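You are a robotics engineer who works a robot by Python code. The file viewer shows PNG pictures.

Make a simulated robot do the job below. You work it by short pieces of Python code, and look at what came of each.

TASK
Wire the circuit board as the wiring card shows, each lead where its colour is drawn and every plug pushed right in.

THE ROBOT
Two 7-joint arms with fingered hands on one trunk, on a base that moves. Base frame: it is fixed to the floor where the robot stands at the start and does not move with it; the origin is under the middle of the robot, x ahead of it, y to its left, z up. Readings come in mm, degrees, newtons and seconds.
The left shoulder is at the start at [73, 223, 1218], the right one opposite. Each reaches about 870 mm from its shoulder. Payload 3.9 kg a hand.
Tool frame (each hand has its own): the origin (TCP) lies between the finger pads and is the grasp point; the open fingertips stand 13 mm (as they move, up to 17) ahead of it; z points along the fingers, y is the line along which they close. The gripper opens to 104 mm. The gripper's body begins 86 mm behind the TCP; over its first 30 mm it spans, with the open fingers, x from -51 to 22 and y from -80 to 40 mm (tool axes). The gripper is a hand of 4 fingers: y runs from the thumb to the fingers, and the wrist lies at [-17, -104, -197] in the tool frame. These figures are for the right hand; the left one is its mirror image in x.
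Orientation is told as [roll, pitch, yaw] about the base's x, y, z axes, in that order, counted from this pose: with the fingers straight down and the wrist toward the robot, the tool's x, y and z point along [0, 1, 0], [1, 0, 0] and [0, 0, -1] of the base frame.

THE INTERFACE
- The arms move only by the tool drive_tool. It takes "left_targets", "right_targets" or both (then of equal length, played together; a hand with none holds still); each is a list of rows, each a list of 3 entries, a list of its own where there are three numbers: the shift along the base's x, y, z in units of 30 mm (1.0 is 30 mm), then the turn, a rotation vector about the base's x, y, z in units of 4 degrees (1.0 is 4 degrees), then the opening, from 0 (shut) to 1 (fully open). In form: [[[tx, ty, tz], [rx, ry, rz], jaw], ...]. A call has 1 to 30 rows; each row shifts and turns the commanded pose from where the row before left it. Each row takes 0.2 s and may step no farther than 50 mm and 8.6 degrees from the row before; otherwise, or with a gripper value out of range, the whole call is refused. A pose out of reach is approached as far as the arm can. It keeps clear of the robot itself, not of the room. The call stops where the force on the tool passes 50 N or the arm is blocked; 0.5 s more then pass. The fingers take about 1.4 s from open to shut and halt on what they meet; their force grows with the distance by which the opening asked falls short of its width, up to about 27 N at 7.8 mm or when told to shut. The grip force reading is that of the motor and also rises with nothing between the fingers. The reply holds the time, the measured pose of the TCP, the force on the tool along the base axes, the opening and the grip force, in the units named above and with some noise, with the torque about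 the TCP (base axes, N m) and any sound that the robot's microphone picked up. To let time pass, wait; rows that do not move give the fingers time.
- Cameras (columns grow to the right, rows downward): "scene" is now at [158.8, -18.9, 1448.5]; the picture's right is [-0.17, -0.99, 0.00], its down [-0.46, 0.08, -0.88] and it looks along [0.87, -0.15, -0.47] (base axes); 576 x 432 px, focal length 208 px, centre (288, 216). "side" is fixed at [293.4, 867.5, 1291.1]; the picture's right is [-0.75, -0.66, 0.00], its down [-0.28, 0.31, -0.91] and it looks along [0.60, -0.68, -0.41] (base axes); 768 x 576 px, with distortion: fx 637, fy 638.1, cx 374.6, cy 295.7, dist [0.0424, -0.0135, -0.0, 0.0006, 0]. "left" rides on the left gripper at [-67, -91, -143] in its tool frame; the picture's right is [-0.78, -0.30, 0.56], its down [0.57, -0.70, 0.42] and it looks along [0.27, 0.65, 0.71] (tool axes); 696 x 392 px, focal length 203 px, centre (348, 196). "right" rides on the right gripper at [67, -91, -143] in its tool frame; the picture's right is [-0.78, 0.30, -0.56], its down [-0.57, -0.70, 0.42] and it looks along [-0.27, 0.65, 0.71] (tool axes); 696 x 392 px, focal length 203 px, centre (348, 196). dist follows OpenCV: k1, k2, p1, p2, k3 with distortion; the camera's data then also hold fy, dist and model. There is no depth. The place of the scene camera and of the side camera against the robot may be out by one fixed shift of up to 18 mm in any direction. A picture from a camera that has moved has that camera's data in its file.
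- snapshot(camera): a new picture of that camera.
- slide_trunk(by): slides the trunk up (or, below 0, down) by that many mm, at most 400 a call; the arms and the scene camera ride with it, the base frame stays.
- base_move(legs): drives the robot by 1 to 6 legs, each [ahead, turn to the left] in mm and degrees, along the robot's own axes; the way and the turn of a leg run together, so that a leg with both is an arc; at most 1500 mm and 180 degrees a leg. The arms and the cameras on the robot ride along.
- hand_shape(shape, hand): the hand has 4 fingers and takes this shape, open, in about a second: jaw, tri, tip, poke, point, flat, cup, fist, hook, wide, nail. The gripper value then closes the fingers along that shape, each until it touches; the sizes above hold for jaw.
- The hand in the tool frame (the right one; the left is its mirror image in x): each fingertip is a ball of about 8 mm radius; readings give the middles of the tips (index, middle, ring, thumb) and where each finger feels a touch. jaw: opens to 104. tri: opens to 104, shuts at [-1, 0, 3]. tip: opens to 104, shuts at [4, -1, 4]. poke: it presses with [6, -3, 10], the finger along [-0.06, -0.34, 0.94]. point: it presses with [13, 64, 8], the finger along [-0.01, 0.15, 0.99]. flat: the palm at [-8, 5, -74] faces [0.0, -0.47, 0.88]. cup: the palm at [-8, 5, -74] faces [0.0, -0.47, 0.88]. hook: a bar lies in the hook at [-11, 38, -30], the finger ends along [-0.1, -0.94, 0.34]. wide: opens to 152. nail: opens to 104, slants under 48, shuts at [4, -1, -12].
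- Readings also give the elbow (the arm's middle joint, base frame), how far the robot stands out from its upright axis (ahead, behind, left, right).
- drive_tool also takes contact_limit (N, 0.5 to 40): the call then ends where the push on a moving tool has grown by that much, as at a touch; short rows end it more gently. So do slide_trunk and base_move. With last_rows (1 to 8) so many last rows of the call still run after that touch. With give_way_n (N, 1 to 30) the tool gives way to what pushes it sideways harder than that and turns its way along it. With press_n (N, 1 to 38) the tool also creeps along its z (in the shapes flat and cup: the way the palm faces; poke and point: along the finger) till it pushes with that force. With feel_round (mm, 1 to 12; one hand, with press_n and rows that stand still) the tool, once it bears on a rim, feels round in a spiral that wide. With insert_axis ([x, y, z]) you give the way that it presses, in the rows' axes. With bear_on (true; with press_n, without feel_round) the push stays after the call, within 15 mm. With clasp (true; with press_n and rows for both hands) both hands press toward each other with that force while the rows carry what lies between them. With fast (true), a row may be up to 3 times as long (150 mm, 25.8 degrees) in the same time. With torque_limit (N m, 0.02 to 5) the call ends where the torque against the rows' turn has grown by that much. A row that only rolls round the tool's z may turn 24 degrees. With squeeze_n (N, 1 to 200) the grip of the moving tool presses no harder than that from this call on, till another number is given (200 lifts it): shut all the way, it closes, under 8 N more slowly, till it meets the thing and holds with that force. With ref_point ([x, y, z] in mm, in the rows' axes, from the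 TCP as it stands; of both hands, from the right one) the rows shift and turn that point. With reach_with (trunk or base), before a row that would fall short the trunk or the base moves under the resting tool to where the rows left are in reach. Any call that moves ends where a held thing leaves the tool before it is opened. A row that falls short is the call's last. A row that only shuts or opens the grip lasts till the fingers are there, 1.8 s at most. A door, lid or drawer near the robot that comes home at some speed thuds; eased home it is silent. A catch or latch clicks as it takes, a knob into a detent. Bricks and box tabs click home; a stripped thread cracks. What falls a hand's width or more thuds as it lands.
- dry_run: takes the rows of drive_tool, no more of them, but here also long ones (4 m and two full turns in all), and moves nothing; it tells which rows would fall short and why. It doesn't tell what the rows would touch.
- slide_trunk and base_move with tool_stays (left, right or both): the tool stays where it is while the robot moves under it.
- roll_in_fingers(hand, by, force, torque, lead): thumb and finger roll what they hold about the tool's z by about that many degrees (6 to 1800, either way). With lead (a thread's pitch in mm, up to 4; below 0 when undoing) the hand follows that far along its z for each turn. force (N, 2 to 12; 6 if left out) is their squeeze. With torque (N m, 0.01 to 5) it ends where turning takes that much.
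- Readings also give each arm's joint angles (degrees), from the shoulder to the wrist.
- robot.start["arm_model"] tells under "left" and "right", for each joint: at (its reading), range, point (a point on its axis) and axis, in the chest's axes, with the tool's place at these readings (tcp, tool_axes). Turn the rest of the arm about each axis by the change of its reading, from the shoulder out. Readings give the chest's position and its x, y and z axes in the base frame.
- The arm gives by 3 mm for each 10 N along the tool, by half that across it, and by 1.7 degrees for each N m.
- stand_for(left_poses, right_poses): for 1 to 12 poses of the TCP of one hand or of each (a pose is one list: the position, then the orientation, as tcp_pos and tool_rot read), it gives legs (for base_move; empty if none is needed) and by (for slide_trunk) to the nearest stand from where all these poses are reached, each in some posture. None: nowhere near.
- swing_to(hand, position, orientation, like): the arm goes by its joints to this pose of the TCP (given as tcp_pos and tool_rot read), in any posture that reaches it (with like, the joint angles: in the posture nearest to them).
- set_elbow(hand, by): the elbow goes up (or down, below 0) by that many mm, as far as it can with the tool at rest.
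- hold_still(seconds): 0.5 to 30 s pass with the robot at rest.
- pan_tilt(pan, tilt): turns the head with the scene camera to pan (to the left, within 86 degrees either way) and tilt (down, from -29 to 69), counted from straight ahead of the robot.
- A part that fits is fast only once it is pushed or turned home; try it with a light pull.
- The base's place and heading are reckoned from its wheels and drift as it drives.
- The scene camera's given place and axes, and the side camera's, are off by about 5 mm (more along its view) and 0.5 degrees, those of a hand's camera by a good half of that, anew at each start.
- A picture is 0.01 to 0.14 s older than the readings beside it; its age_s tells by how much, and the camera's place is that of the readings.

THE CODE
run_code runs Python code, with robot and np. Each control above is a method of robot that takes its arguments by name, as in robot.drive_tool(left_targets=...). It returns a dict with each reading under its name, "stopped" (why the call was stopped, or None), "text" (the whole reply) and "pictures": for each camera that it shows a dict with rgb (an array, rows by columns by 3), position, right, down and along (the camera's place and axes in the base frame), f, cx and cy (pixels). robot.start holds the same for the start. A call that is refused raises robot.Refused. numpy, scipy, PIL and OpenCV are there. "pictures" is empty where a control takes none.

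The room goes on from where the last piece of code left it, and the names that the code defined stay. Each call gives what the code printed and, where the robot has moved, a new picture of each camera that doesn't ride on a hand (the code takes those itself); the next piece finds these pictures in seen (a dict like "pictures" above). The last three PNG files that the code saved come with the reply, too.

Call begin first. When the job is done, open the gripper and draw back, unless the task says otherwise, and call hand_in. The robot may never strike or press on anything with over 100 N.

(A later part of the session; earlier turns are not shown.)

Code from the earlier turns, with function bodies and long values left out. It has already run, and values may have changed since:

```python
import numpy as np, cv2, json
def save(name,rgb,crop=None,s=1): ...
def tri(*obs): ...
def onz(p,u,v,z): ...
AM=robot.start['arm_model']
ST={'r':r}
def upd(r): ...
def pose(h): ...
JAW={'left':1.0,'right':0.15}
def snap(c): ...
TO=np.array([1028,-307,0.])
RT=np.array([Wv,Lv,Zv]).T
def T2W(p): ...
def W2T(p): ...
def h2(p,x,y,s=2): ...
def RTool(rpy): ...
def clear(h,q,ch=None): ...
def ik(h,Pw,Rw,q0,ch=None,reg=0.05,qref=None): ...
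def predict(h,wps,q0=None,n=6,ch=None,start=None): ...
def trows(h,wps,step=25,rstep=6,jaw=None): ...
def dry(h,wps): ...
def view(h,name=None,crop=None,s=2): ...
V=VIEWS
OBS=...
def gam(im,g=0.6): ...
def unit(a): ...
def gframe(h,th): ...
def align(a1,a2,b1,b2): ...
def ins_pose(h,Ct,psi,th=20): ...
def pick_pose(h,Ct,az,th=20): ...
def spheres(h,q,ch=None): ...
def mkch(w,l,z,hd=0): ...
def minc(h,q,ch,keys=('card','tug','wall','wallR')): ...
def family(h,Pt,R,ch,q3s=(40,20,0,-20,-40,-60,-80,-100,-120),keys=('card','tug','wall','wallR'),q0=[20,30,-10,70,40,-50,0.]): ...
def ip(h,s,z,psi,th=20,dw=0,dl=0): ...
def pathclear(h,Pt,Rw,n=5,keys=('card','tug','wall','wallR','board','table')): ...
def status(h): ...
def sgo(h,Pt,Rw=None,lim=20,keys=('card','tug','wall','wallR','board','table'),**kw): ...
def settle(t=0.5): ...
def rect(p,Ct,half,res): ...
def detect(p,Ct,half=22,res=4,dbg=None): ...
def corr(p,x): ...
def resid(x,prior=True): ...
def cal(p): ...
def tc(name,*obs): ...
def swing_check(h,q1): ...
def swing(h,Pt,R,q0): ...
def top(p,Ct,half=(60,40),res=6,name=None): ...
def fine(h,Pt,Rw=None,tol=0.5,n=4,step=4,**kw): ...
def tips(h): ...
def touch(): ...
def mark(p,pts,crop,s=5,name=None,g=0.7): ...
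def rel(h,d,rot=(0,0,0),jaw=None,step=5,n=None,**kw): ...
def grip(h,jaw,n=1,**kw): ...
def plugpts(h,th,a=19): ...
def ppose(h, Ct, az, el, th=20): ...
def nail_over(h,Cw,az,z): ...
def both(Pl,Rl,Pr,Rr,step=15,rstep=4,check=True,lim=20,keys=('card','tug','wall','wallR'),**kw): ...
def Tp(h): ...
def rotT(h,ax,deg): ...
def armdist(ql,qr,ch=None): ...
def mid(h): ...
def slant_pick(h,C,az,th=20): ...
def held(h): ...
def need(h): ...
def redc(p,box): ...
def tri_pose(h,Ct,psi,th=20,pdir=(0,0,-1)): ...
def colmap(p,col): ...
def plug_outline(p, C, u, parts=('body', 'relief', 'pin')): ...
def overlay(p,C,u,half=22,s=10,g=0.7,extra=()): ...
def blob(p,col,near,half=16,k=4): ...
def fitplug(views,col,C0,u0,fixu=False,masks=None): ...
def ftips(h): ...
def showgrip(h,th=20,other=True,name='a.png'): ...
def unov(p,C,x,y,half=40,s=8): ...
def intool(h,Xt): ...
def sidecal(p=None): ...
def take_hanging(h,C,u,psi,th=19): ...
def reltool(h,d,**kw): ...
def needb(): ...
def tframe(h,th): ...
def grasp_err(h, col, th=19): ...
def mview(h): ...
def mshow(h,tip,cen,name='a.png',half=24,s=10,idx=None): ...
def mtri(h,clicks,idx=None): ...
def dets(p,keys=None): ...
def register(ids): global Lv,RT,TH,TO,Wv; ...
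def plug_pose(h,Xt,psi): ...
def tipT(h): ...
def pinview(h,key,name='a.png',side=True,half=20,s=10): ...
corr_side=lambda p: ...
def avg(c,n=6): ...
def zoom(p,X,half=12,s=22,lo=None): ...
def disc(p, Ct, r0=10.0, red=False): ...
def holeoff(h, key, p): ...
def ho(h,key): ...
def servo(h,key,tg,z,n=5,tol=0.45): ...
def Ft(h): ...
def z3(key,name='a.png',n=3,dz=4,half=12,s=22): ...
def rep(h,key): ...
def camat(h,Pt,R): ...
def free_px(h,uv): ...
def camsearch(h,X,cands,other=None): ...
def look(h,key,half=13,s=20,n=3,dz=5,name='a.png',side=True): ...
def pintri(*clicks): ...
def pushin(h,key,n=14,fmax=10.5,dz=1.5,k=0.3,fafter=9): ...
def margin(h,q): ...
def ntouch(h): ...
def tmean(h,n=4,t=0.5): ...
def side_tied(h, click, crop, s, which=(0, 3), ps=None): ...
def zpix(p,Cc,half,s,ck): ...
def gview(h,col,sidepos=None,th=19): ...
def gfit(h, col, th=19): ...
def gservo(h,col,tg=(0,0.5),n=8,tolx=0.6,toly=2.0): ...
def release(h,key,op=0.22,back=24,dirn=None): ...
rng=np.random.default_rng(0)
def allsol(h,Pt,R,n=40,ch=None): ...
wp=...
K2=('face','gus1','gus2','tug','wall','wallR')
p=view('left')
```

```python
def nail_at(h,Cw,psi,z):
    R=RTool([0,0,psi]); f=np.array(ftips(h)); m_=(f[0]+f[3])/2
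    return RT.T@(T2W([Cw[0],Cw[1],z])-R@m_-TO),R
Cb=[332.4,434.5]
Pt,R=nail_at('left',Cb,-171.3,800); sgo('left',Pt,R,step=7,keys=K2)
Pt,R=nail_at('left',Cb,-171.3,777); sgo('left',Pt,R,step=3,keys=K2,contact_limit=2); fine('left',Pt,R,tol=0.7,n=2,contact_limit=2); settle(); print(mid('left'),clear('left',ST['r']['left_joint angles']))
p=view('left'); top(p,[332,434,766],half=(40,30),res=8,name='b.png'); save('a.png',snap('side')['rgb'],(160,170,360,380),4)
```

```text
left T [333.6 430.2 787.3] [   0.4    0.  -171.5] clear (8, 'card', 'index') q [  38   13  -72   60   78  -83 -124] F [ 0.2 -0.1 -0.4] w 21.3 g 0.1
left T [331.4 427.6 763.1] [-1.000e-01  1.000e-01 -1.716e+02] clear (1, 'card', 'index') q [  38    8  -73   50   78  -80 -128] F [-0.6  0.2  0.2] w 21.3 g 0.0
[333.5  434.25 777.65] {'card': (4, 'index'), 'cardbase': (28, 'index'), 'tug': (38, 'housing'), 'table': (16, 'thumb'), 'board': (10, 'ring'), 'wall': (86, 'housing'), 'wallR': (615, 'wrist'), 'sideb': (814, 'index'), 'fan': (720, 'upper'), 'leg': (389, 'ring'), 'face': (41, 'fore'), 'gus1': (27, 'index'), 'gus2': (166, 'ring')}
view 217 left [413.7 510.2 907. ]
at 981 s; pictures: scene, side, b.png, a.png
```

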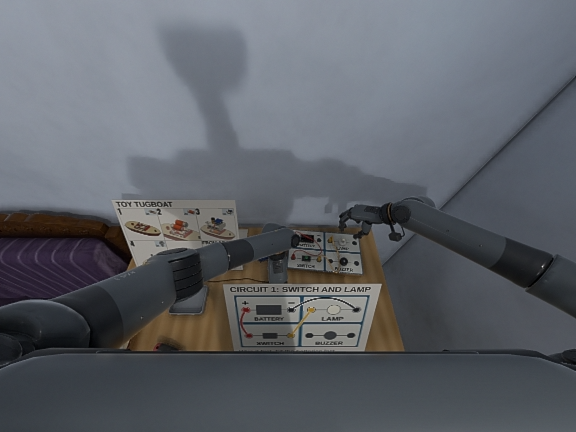

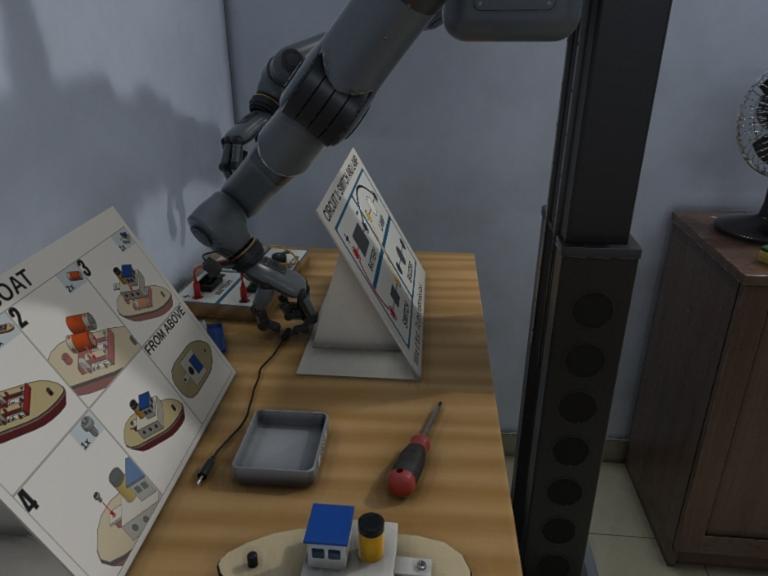

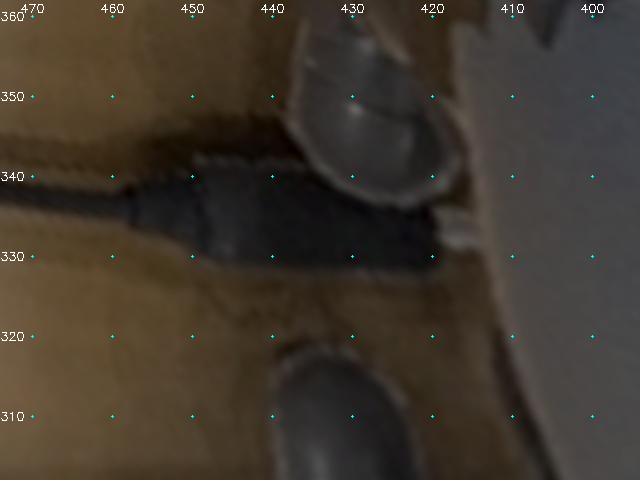

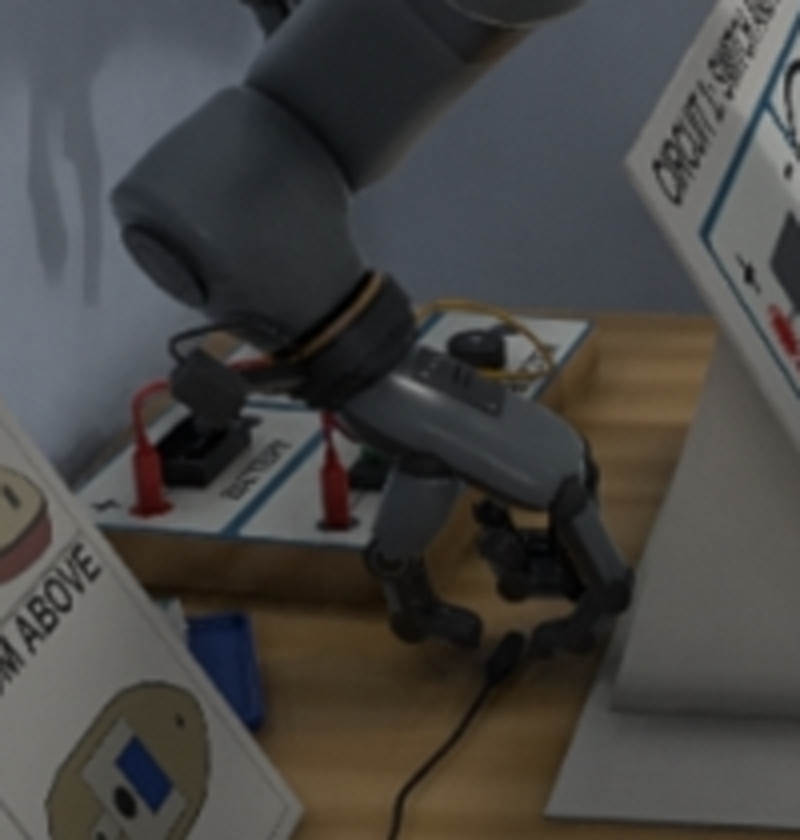

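```python
rel('left',[1.5,0.5,-12],step=1,contact_limit=2); status('left'); print(mid('left'),clear('left',ST['r']['left_joint angles'])['face'])
r=grip('left',0,n=8,squeeze_n=5,press_n=3); status('left'); print(touch(),ftips('left'))
rel('left',[2,0,24],step=6); settle(); status('left'); print(touch())
p=view('left'); save('b.png',gam(p['rgb'],0.6),(290,170,450,290),5); save('a.png',snap('side')['rgb'],(160,170,360,380),4)
```

```text
stop: stopped in row 11 (left hand): the force on the tool changed by as much as was asked; the commanded pose now l
left T [335.1 427.5 755.3] [   0.4    0.  -171.5] clear (5, 'card', 'index') q [  39    5  -73   43   79  -80 -132] F [-0.4 -0.5  1.4] w 21.4 g 0.0
[335.35 433.   768.15] (40, 'fore')
left T [335.  428.  754.9] [   0.4    0.  -171.5] clear (4, 'card', 'index') q [  39    5  -73   43   79  -79 -132] F [-0.4  0.4  3. ] w 7.9 g 4.4
['left_touch: [[-5.5, 4.0, -11.9], -, -, [-2.6, -6.4, -11.4]]'] [[-8.3, 9.3, -12.2], [11.4, -3.1, -55.1], [29.2, -5.5, -61.9], [-0.2, -14.5, -13.8]]
left T [336.9 428.8 777.4] [   0.3    0.  -171.4] clear (9, 'card', 'index') q [  38   11  -72   54   78  -82 -127] F [-0.   0.1 -0.1] w 6.3 g 5.0
['left_touch: [[-5.9, 3.2, -12.3], -, -, [-2.0, -6.5, -11.7]]']
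view 218 left [415.7 509.7 919.4]
at 987 s; pictures: scene, side, b.png, a.png
```

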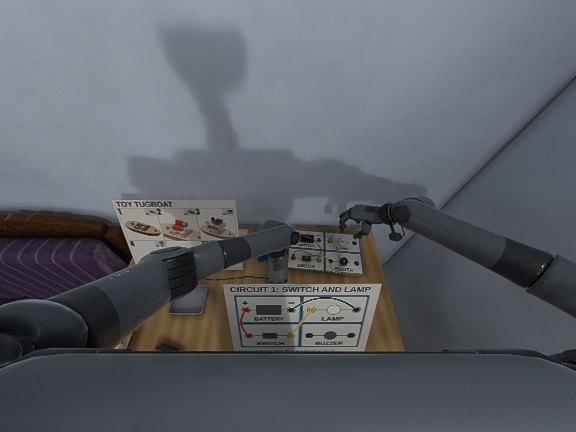

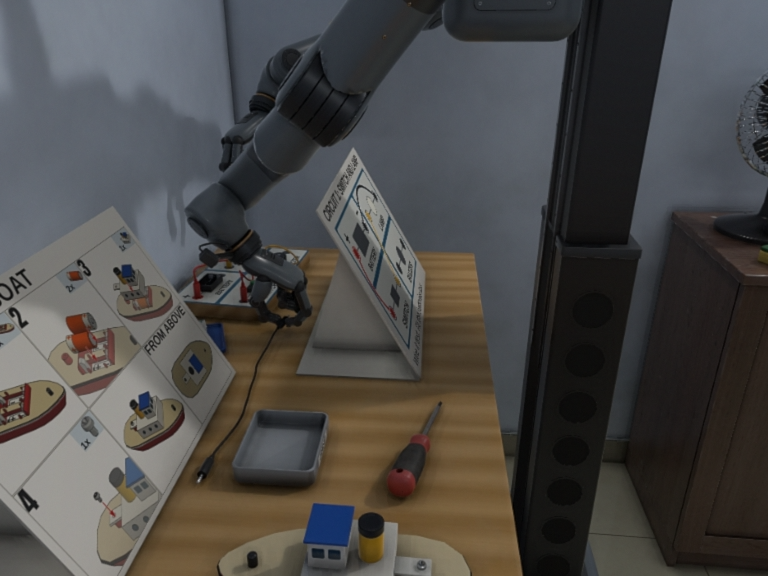

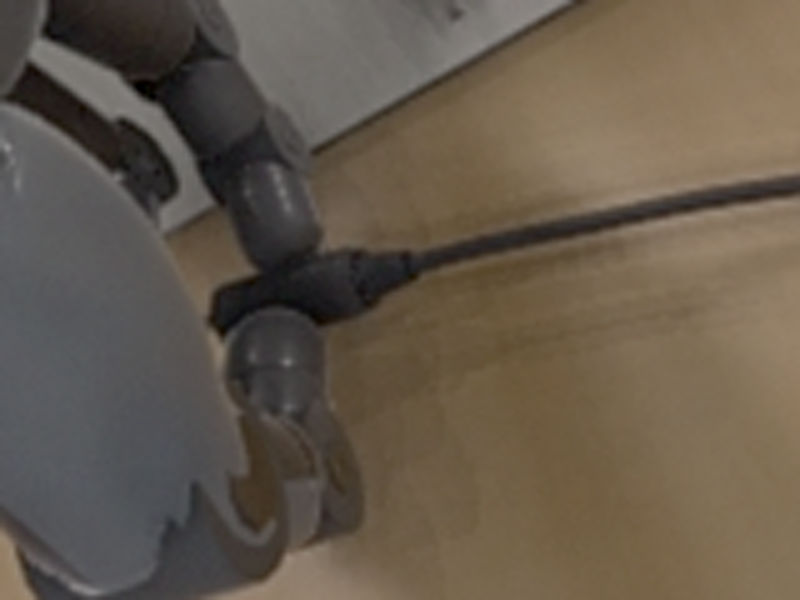

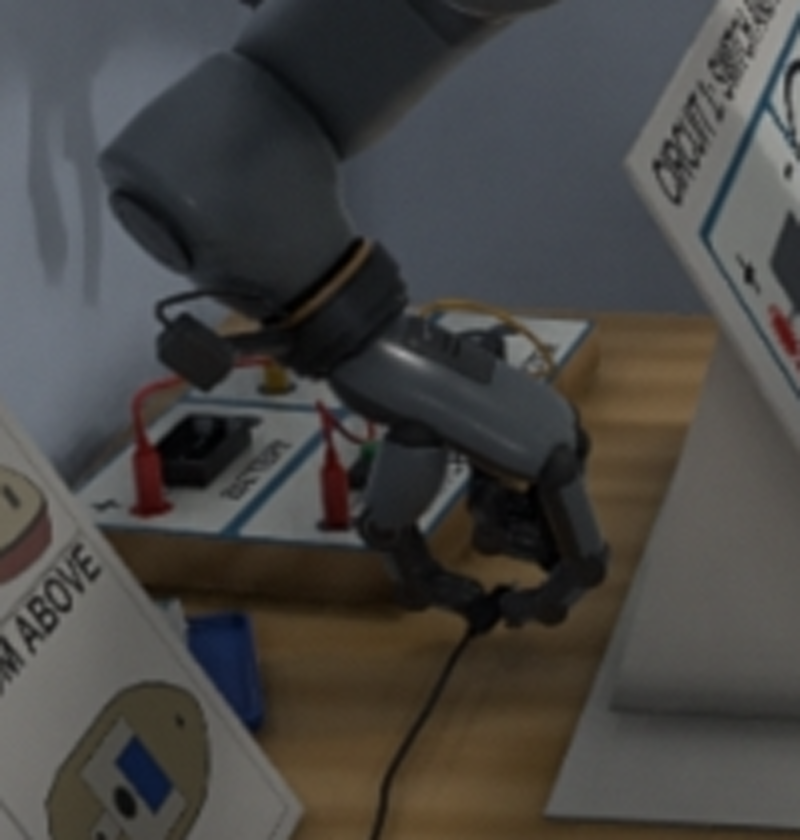

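```python
wp=[([352,445,900],RTool([0,0,-170])),([358,465,1020],RTool([0,0,-160])),([360,480,1090],RTool([0,0,-130])),([365,480,1160],RTool([0,-5,-90])),([420,460,1240],RTool([0,-15,-55])),([450,440,1330],RTool([0,-25,-20]))]
predict('left',wp); dry('left',wp)
```

```text
-> [352, 445, 900] err 0.0 q [  39.   28.  -64.   86.   82.  -93. -111.] {'card': (13, 'index'), 'cardbase': (61, 'index'), 'tug': (41, 'housing'), 'table': (49, 'thumb'), 'board': (36, 'ring'), 'wall': (58, 'housing'), 'face': (56, 'fore'), 'gus1': (34, 'index')}
-> [358, 465, 1020] err 0.0 q [ 40.  40. -53. 106.  92. -99. -94.] {'card': (41, 'index'), 'tug': (52, 'housing'), 'wall': (50, 'housing'), 'face': (56, 'index'), 'gus1': (63, 'index')}
-> [360, 480, 1090] err 0.0 q [ 33.  50. -39. 120.  97. -90. -67.] {'card': (68, 'index'), 'wall': (52, 'housing'), 'face': (70, 'index')}
-> [365, 480, 1160] err 0.0 q [ 20.  60. -23. 136.  90. -72. -30.] {'wall': (75, 'housing')}
-> [420, 460, 1240] err 0.0 q [ 19.  56. -20. 143.  63. -64.  11.] {}
-> [450, 440, 1330] err 0.4 q [ 25.   8. -27. 142.   0. -99.  21.] {}
every row is in reach
at 987 s; pictures: scene, side
```

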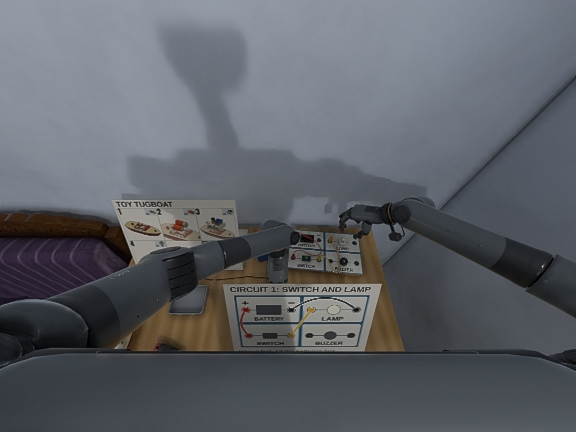

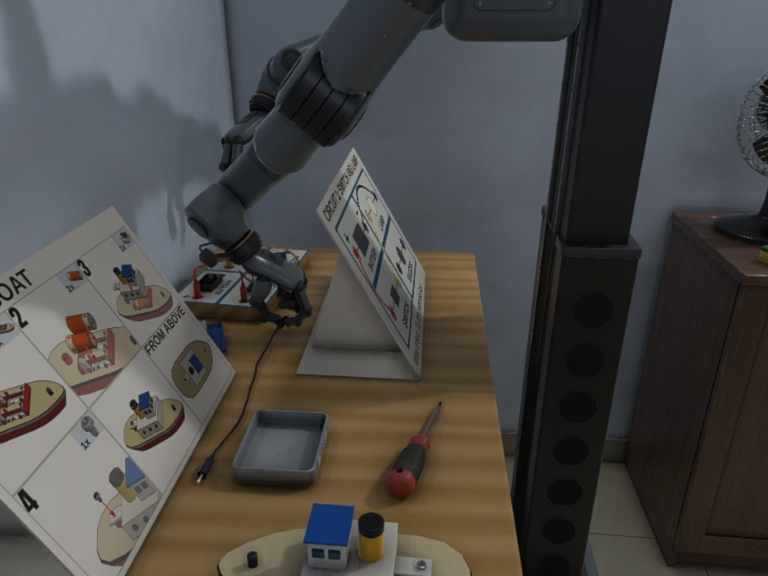

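```python
for k in range(3):
    sgo('left',*wp[k],step=8,rstep=2,keys=K2); print(touch(),ST['r']['left_width']); assert ntouch('left')>=2
p=view('left'); save('a.png',gam(p['rgb'],0.7),s=1.5)
```

```text
left T [351.8 446.1 900.7] [   0.     0.3 -169.9] clear (38, 'card', 'index') q [  39   28  -64   86   81  -94 -111] F [ 0.3 -0.3  0. ] w 6.2 g 4.9
['left_touch: [[-5.3, 2.5, -11.7], -, -, [-1.4, -6.7, -12.3]]'] 6.2
left T [ 359.2  464.5 1021.5] [ 2.000e-01 -1.000e-01 -1.604e+02] clear (49, 'wall', 'housing') q [ 40  39 -52 106  92 -99 -94] F [-0.2  0.2  0.2] w 6.0 g 5.3
['left_touch: [[-6.2, 2.9, -12.7], -, -, [-3.4, -6.2, -12.2]]'] 6.0
left T [ 361.2  479.5 1089.4] [-4.000e-01 -1.000e-01 -1.297e+02] clear (68, 'wall', 'housing') q [ 33  50 -39 120  96 -90 -67] F [-0.6 -0.3  0.7] w 6.8 g 4.6
['left_touch: [[-6.8, 2.9, -10.9], -, -, [-2.1, -8.0, -11.8]]'] 6.8
view 219 left [ 367.8  590.6 1232.1]
at 999 s; pictures: scene, side, a.png
```

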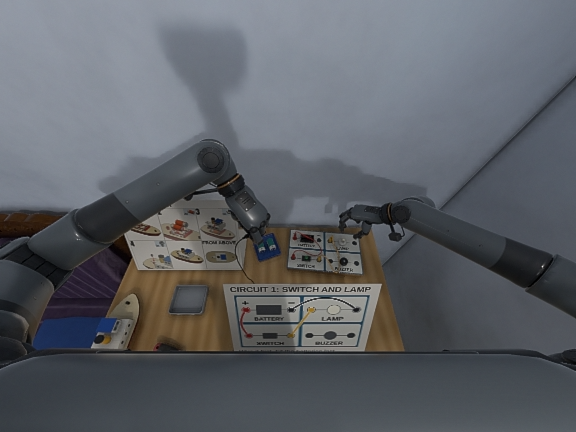

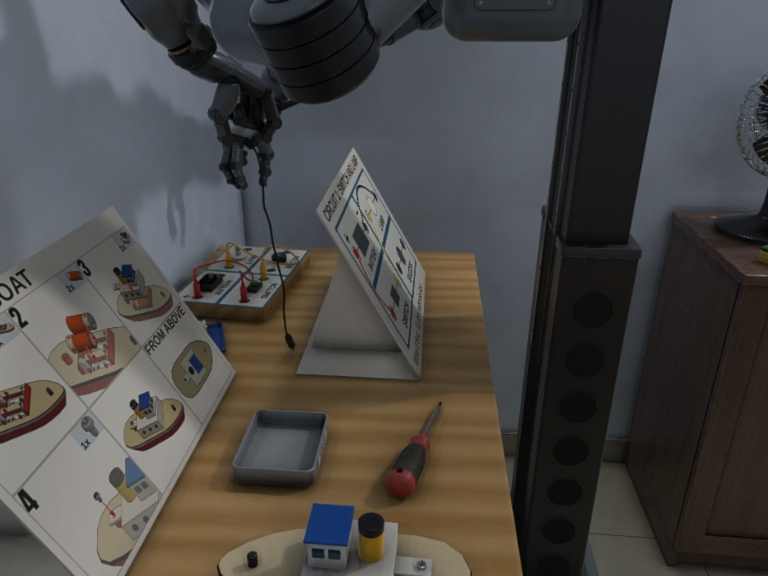

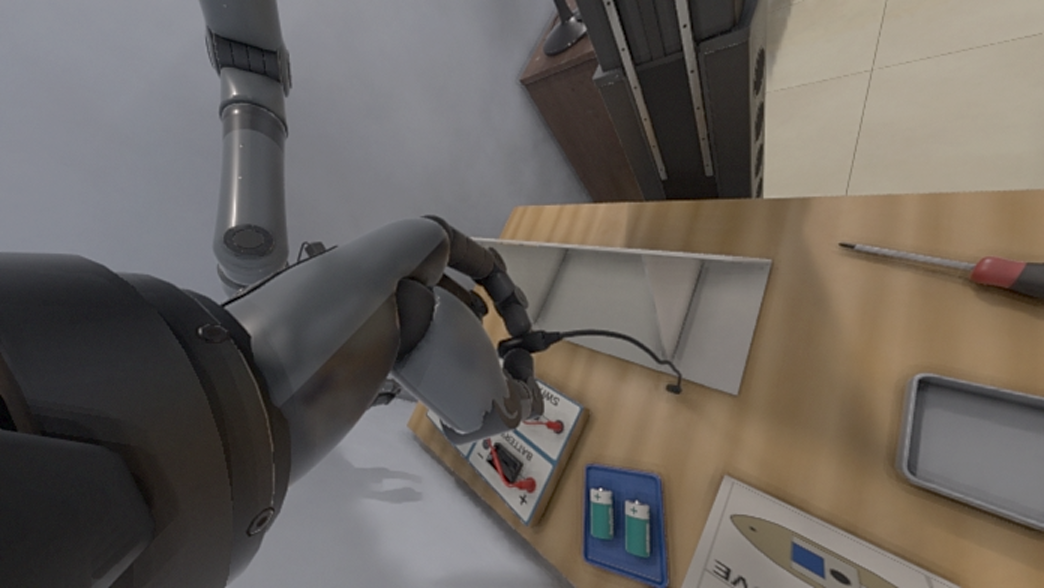

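```python
for Pt,R in (([400,480,1170],RTool([0,-5,-95])),([450,465,1245],RTool([0,-12,-55])),([475,450,1320],RTool([0,-20,-22]))):
    sgo('left',Pt,R,step=7,rstep=1.8); print(touch(),ST['r']['left_width']); assert ntouch('left')>=2
grip('right',0.38)
sgo('right',*tri_pose('right',[460,290,995],45,19),step=12)
settle(3); print(tmean('left',2))
pr=view('right'); ps=sidecal()
save('a.png',gam(pr['rgb'],0.75),s=1.5)
```

```text
left T [ 398.1  481.8 1171.6] [  0.2  -4.7 -95.2] clear (79, 'wall', 'housing') q [ 28  56 -25 127  95 -77 -37] F [-0.2 -0.3 -1.6] w 5.8 g 5.0
['left_touch: [[-3.8, 3.0, -7.6], -, -, [-2.8, -6.6, -9.6]]'] 5.8
left T [ 449.8  465.7 1243.9] [ -0.1 -12.4 -54.9] clear (110, 'wall', 'ring') q [ 27  58 -23 137  67 -65  10] F [-0.1  0.3  0.7] w 5.5 g 4.8
['left_touch: [[-5.9, 2.3, -8.5], -, -, [-3.9, -6.8, -8.3]]'] 5.5
left T [ 476.2  449.4 1320. ] [  0.  -19.8 -22.2] clear (100, 'wall', 'ring') q [ 39  51 -32 141  33 -83  51] F [ 0.1  0.4 -0.4] w 5.5 g 5.1
['left_touch: [[-4.8, 3.5, -9.1], -, -, [-4.0, -6.7, -8.5]]'] 5.5
right T [460.1 286.8 998.1] [19.  -0.2 44.9] clear (71, 'wall', 'housing') q [ 26  55 -49 109  71 -45   5] F [ 0.2 -0.2  0. ] w 38.3 g 0.1
([[-5.1, 2.6, -9.0], [-3.0, -6.9, -9.0]], 5.4)
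view 220 right [ 384.6  234.7 1155.3]
at 1022 s; pictures: scene, side, a.png
```

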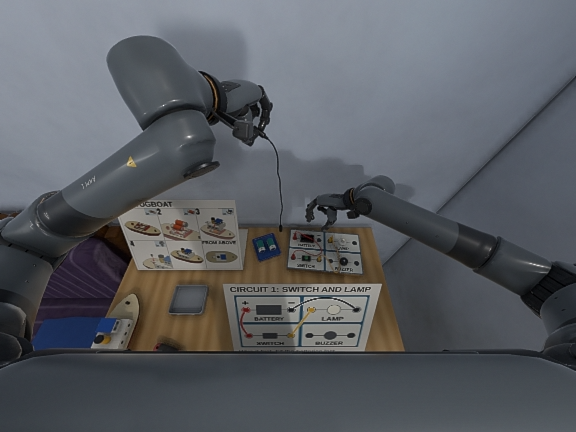

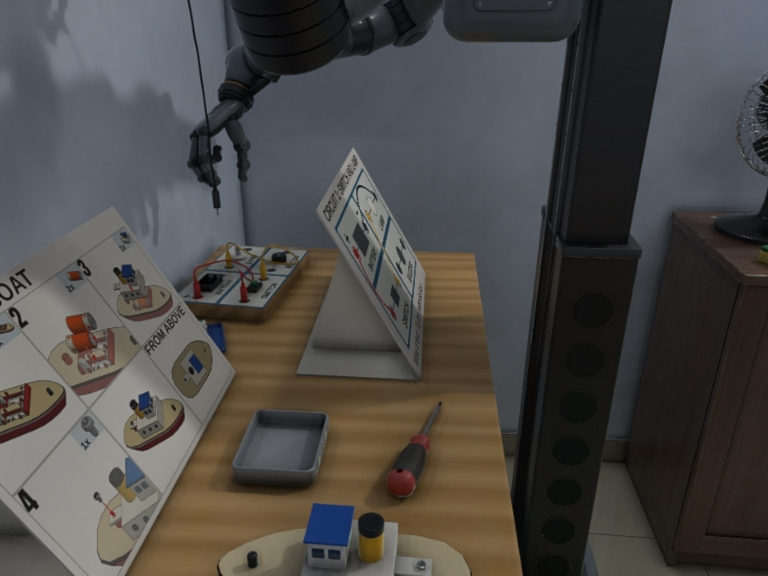

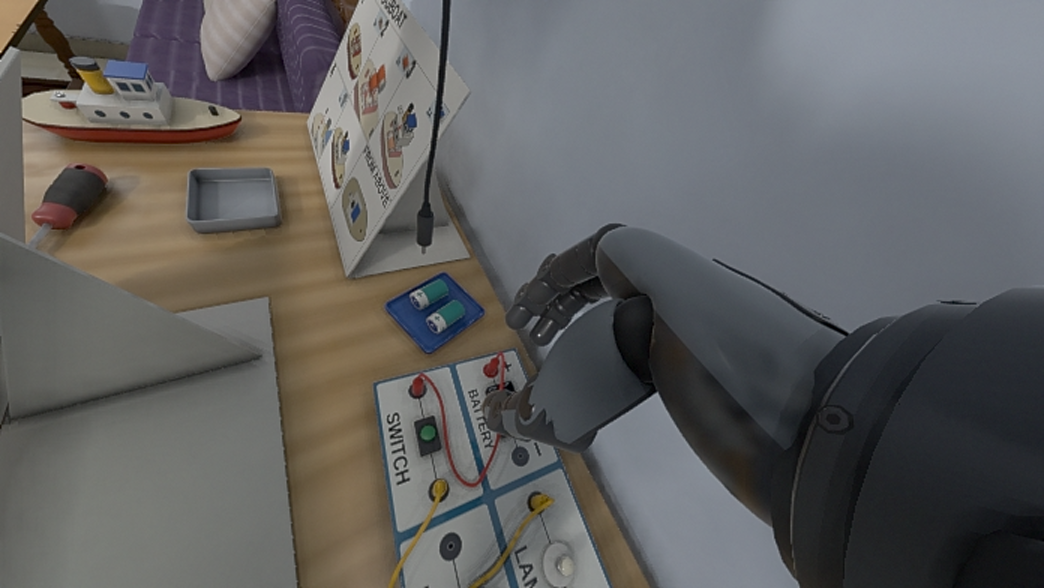

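```python
_colmap=colmap
def colmap(p,col):
    if col!='black': return _colmap(p,col)
    a=p['rgb'].astype(float).max(axis=2); return np.clip((BT[0]-a)/BT[1],0,1)
print(pr['rgb'][150:158,278:289].max(axis=2))
BT=[72,25]
X,e=tri(h2(cal(pr),425,231,1.5),(ps,216.5,199)); C=W2T(X); print(C,e)
vs=[]
for d,psi in (([0,-90,5],55),([50,-75,5],5),([28,-50,4],30)):
    sgo('right',*tri_pose('right',C+d,psi,19),step=12); settle(); vs.append(cal(view('right')))
C,u=fitplug(vs,'black',C,[0,0,-1]); print(C,u)
save('a.png',np.hstack([overlay(p,C,u,22,8,g=0.6) for p in vs+[sidecal()]])); print(tmean('left',1))
```

```text
[[31 24 24 24 24 23 24 24 24 23 29]
 [31 25 24 24 24 24 23 24 25 22 30]
 [31 23 23 23 24 24 23 25 24 21 36]
 [30 23 23 22 23 22 24 24 24 21 43]
 [30 22 21 22 23 22 24 23 22 21 48]
 [26 21 22 20 21 22 23 23 22 23 57]
 [26 21 22 20 22 21 22 23 20 24 66]
 [26 21 22 20 22 22 22 22 19 25 73]]
[442.1 403.3 994. ] [0.2, 0.2]
right T [ 440.8  313.8 1004.2] [19.   0.3 55.2] clear (65, 'wall', 'housing') q [ 30  52 -51 109  77 -49  -4] F [0.5 0.  0.2] w 38.3 g 0.1
view 221 right [ 377.1  249.3 1159.9]
right T [ 491.1  327.  1001.4] [19.3 -0.1  5. ] clear (68, 'wall', 'index') q [ 14  37 -46 110  17 -55  60] F [-0.5 -0.  -1.3] w 38.3 g 0.1
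view 222 right [ 399.3  333.4 1156.1]
right T [470.3 349.7 999.6] [18.8 -0.1 29.7] clear (76, 'wall', 'ring') q [ 23  44 -51 110  41 -47  35] F [-0.   0.3 -0.3] w 38.3 g 0.0
view 223 right [ 382.8  319.4 1157. ]
[ 437.48  397.26 1003.88] [-0.168 -0.257 -0.952]
([[-4.8, 1.6, -9.3], [-2.6, -7.5, -7.4]], 5.3)
at 1029 s; pictures: scene, side, a.png
```

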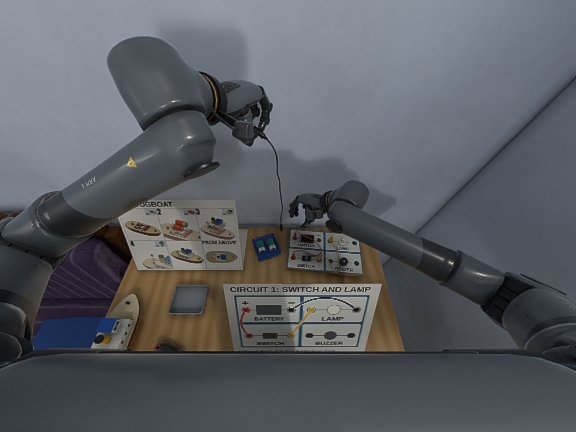

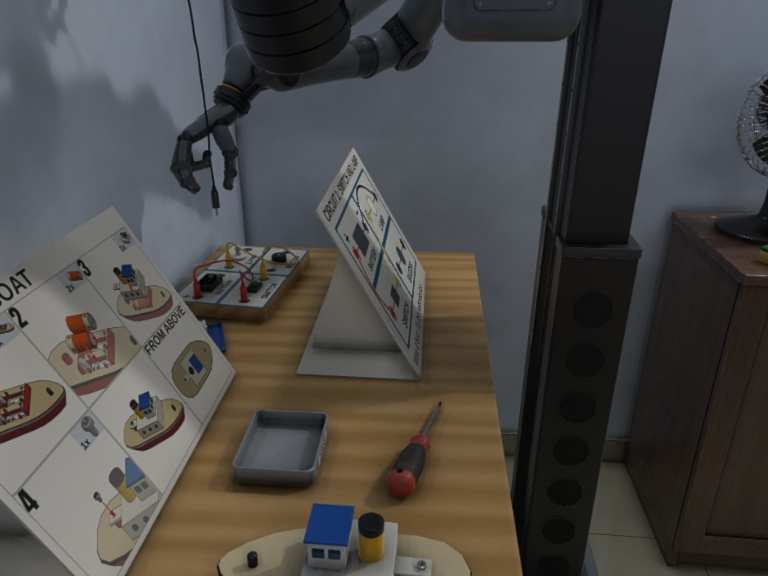

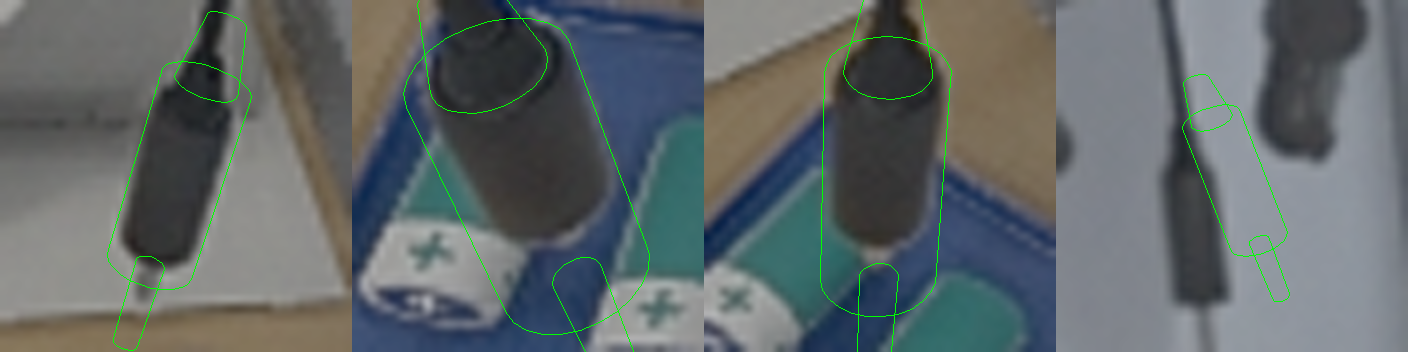

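```python
BT[:]=[42,12]
ps=sidecal()
C,u=fitplug(vs,'black',np.array([442.1,403.3,994.]),[0,0,-1]); print(C,u)
save('a.png',np.hstack([overlay(p,C,u,22,8,g=0.6) for p in vs+[ps]]))
```

```text
[442.52 405.6  994.62] [ 0.027  0.07  -0.997]
at 1029 s; pictures: a.png
```

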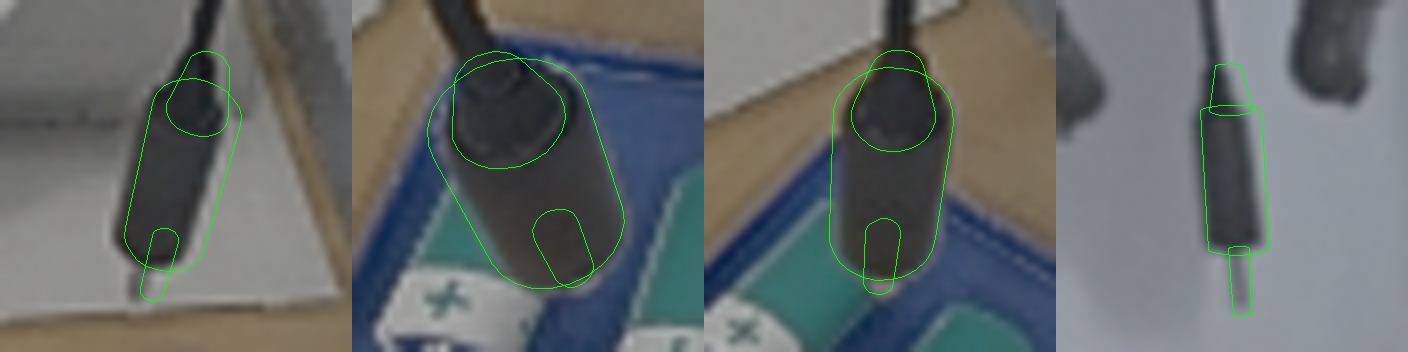

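```python
im=take_hanging('right',C,u,30); grip('right',0.27); settle(1.5)
c_,n_,p_=tframe('right',19); P_,R_=pose('right'); Ci=W2T(P_+R_@(c_+4*p_)); ui=RT.T@R_@p_
def gview2(h,side=None,th=19,half=32,s=10):
    c_,n_,p_=tframe(h,th); P_,R_=pose(h); Ci=W2T(P_+R_@(c_+4*p_)); ui=RT.T@R_@p_
    p=avg(h,3); q=avg('side',3)
    if side is not None: q['position']=side
    ex=[W2T(P_+R_@np.array(f)) for f in ftips(h)]
    save('a.png',np.hstack([overlay(p,Ci,ui,half,s,g=0.5,extra=ex),overlay(q,Ci,ui,half,s,g=0.6,extra=ex)])); return p,q,Ci
p,q,Ci=gview2('right'); print(tmean('left',1))
```

```text
right T [ 464.3  363.2 1003.3] [21.7 -3.5 29.6] clear (83, 'wall', 'ring') q [ 21  43 -51 111  40 -43  35] F [ 0.1 -0.2 -0.2] w 38.3 g 0.1
right T [ 444.1  402.6 1002.6] [21.6 -3.4 29.9] clear (103, 'wall', 'ring') q [ 20  38 -53 112  32 -46  39] F [-0.3 -0.5  0.4] w 38.3 g 0.1
view 224 right [ 353.6  360.8 1154.5]
([[-5.3, 1.8, -9.3], [-2.8, -8.2, -8.3]], 5.3)
at 1037 s; pictures: scene, side, a.png
```

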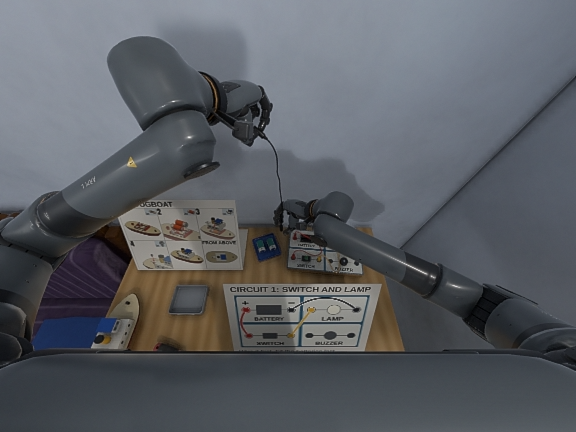

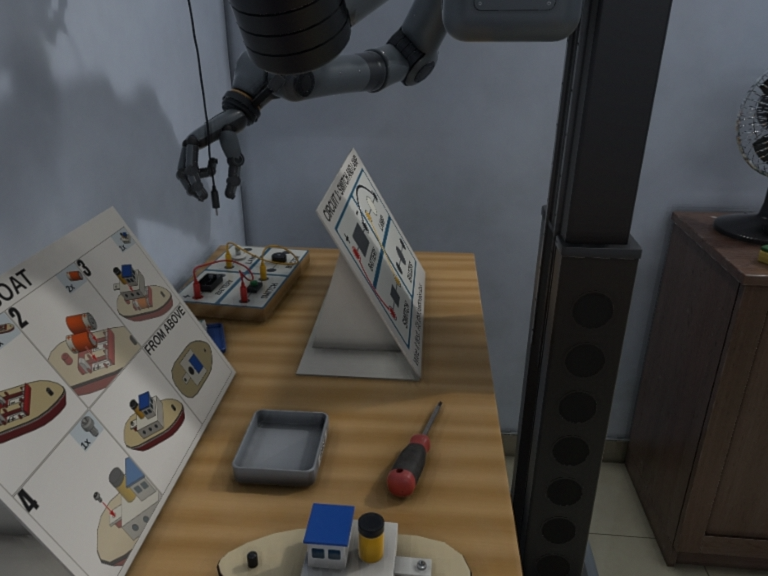

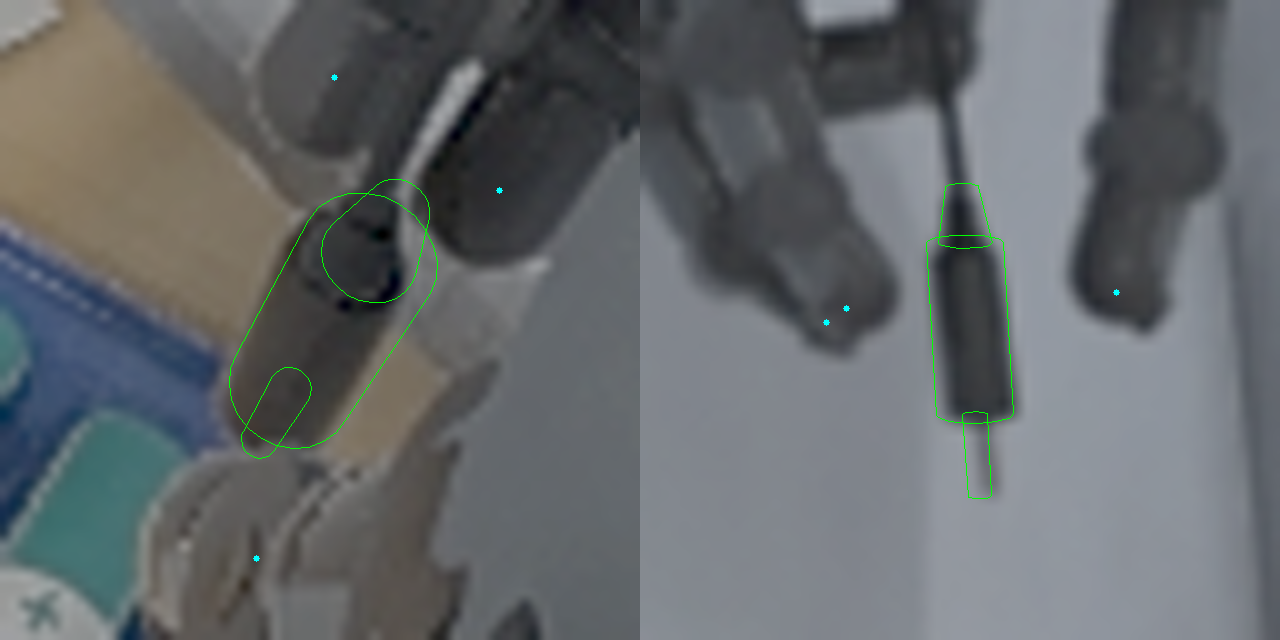

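```python
for sq in (6,9,12):
    grip('right',0,squeeze_n=sq); settle(); print(sq,touch(),ftips('right'),ST['r']['right_finger_force'])
    if not held('right'): break
p,q,Ci=gview2('right')
```

```text
6 ['left_touch: [[-5.5, 1.8, -9.6], -, -, [-2.7, -7.3, -9.1]]', 'right_touch: [[3.9, 2.6, 2.7], [-6.3, 4.2, 8.7], -, [-1.3, -5.6, 3.1]]'] [[7.0, 7.0, 4.1], [-11.1, 7.8, 3.5], [-29.8, -6.9, -59.1], [-0.5, -13.5, 2.4]] 3.5
9 ['left_touch: [[-4.8, 2.2, -9.3], -, -, [-2.7, -7.2, -9.4]]', 'right_touch: [[3.8, 2.5, 3.0], [-6.6, 4.3, 7.9], -, [-1.8, -6.1, 3.4]]'] [[7.1, 8.0, 4.1], [-11.7, 7.5, 4.2], [-30.5, -5.2, -63.6], [-1.2, -11.9, 2.9]] 6.7
12 ['left_touch: [[-5.2, 2.2, -8.8], -, -, [-3.0, -6.9, -9.1]]', 'right_touch: [[4.0, 2.6, 2.2], [-7.2, 3.4, 9.1], -, [-1.0, -5.7, 3.0]]'] [[7.4, 6.7, 3.8], [-10.7, 7.1, 3.3], [-30.8, -4.9, -64.6], [-1.2, -11.9, 2.9]] 9.0
at 1041 s; pictures: scene, side, a.png
```

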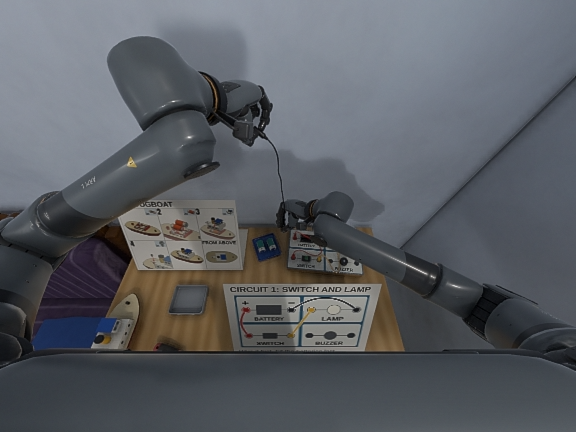

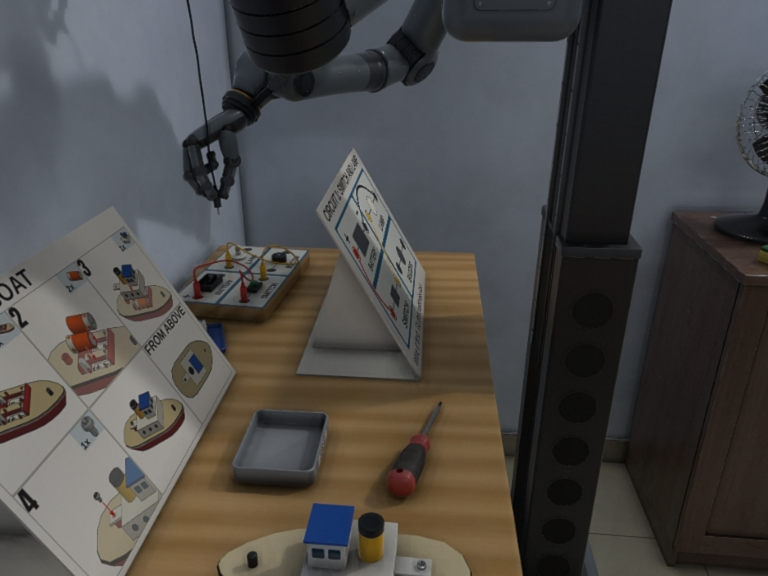

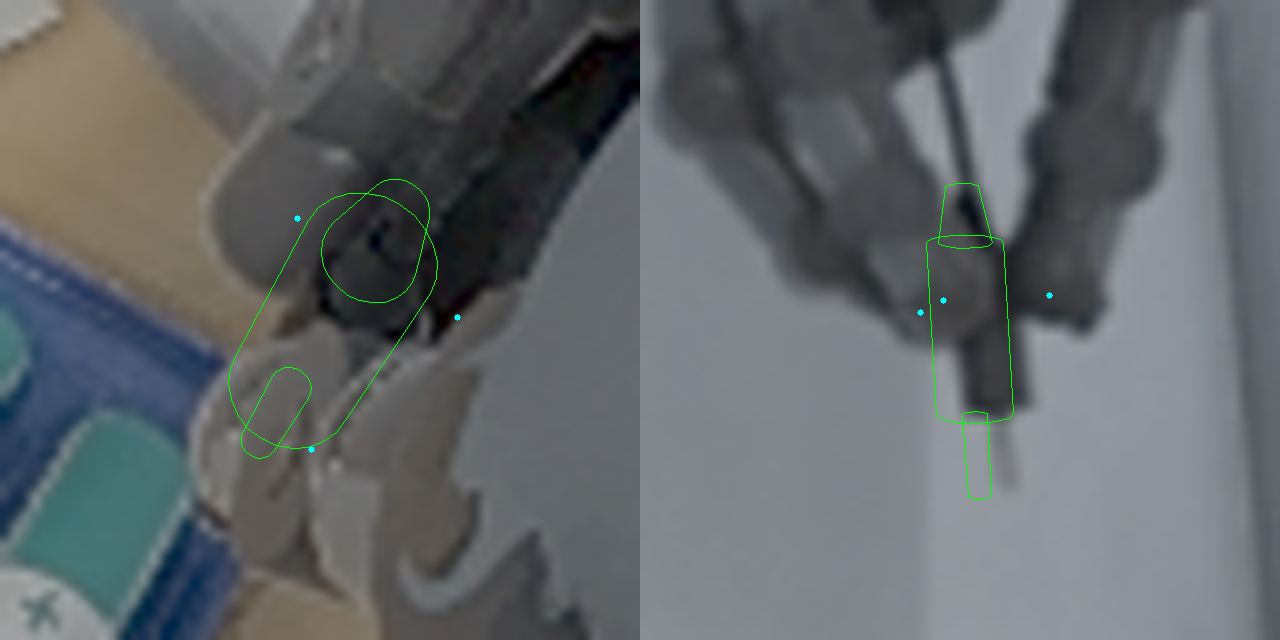

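```python
Rr=RTool([19,0,30]); 
wr=[([460,340,1120],Rr),([470,320,1250],Rr)]
wl=[([465,530,1220],RTool([0,-15,-25])),([455,540,1120],RTool([0,-8,-25])),([450,455,1030],RTool([-22,0,-25]))]
qr=predict('right',wr); ql=predict('left',wl); print(armdist(ql,qr))
```

```text
-> [460, 340, 1120] err 0.0 q [ 27.  51. -41. 125.  51. -60.  39.] {}
-> [470, 320, 1250] err 0.0 q [ 38.  56. -29. 129.  69. -72.  41.] {'wall': (74, 'ring')}
-> [465, 530, 1220] err 0.0 q [ 13.  60. -23. 142.  35. -65.  39.] {}
-> [455, 540, 1120] err 0.0 q [  8.  58. -32. 135.  28. -60.  36.] {}
-> [450, 455, 1030] err 0.0 q [ 13.  45. -40. 119.  42. -53.  34.] {'tug': (75, 'ring')}
(193, 'cam', 'thumb')
at 1041 s; pictures: none, as the robot has not moved
```

```python
both(*wl[0],*wr[0],step=7,rstep=2); need('right'); print(touch())
both(*wl[1],*wr[1],step=7,rstep=2); need('right'); print(touch())
sgo('left',*wl[2],step=8,rstep=2); need('right'); print(touch())
grip('left',0.35,squeeze_n=12); need('right')
sgo('left',[435,500,1050],RTool([-19,0,-30]),step=10)
r=upd(robot.hand_shape(shape='tri',hand='left')); JAW['left']=1.0; grip('left',0.38)
sgo('left',*tri_pose('left',[455,450,990],-35,19),step=10)
settle(4); need('right'); print(touch())
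pl=view('left');pr=view('right'); ps=sidecal()
save('a.png',np.vstack([gam(pl['rgb'],0.75),gam(pr['rgb'],0.75)]),s=1.5)
```

```text
left T [ 466.2  528.  1220.8] [  0.4 -15.1 -24.7] clear (108, 'wall', 'ring') q [ 14  60 -24 142  34 -66  39] F [ 0.1  0.3 -0.4] w 3.7 g 4.7
right T [ 460.8  342.8 1121.6] [19.1  0.  30.6] clear (84, 'wall', 'ring') q [ 28  52 -42 125  52 -60  40] F [ 0.  -1.  -0.9] w 2.5 g 8.3
['left_touch: [[-5.5, 1.7, -9.5], -, -, [-2.5, -7.2, -7.9]]', 'right_touch: [[3.8, 3.2, 2.9], [-7.0, 3.6, 8.7], -, [-1.4, -6.2, 2.9]]']
left T [ 456.7  540.2 1118.5] [ -0.1  -7.8 -25. ] clear (112, 'wall', 'ring') q [  8  58 -31 135  28 -60  36] F [-0.5 -0.1 -0.4] w 4.0 g 4.8
right T [ 468.4  318.9 1250.3] [19.1 -0.2 29.9] clear (77, 'wall', 'ring') q [ 38  58 -29 130  69 -72  42] F [-0.1 -1.2 -0.3] w 2.5 g 8.2
['left_touch: [[-3.9, 2.3, -7.0], -, -, [-2.4, -7.0, -9.7]]', 'right_touch: [[3.9, 2.7, 3.2], [-7.1, 4.3, 8.9], -, [-1.2, -4.9, 2.4]]']
left T [ 449.8  454.9 1031.7] [-22.   -0.3 -25.2] clear (79, 'tug', 'ring') q [ 13  45 -40 119  43 -52  34] F [ 0.5  0.1 -0.3] w 4.0 g 4.9
['left_touch: [[-3.9, 2.0, -6.6], -, -, [-2.5, -7.0, -9.0]]', 'right_touch: [[3.9, 3.8, 3.1], [-6.8, 4.0, 8.3], -, [-1.2, -5.3, 3.0]]']
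left T [ 434.2  500.9 1049.4] [-19.2   0.  -30.1] clear (70, 'tug', 'ring') q [ 11  55 -35 124  52 -52  26] F [ 0.   0.7 -0.3] w 34.9 g 0.1
left T [455.3 451.8 992.9] [-19.2   0.2 -35.1] clear (73, 'tug', 'ring') q [ 18  44 -44 112  50 -50  20] F [ 0.4  0.8 -0.2] w 39.1 g 0.0
['right_touch: [[3.3, 3.6, 3.6], [-6.7, 3.8, 7.7], -, [-1.5, -6.0, 3.4]]']
view 227 left [ 370.5  491.5 1150.5]
view 228 right [ 381.3  288.9 1406.2]
at 1065 s; pictures: scene, side, a.png
```

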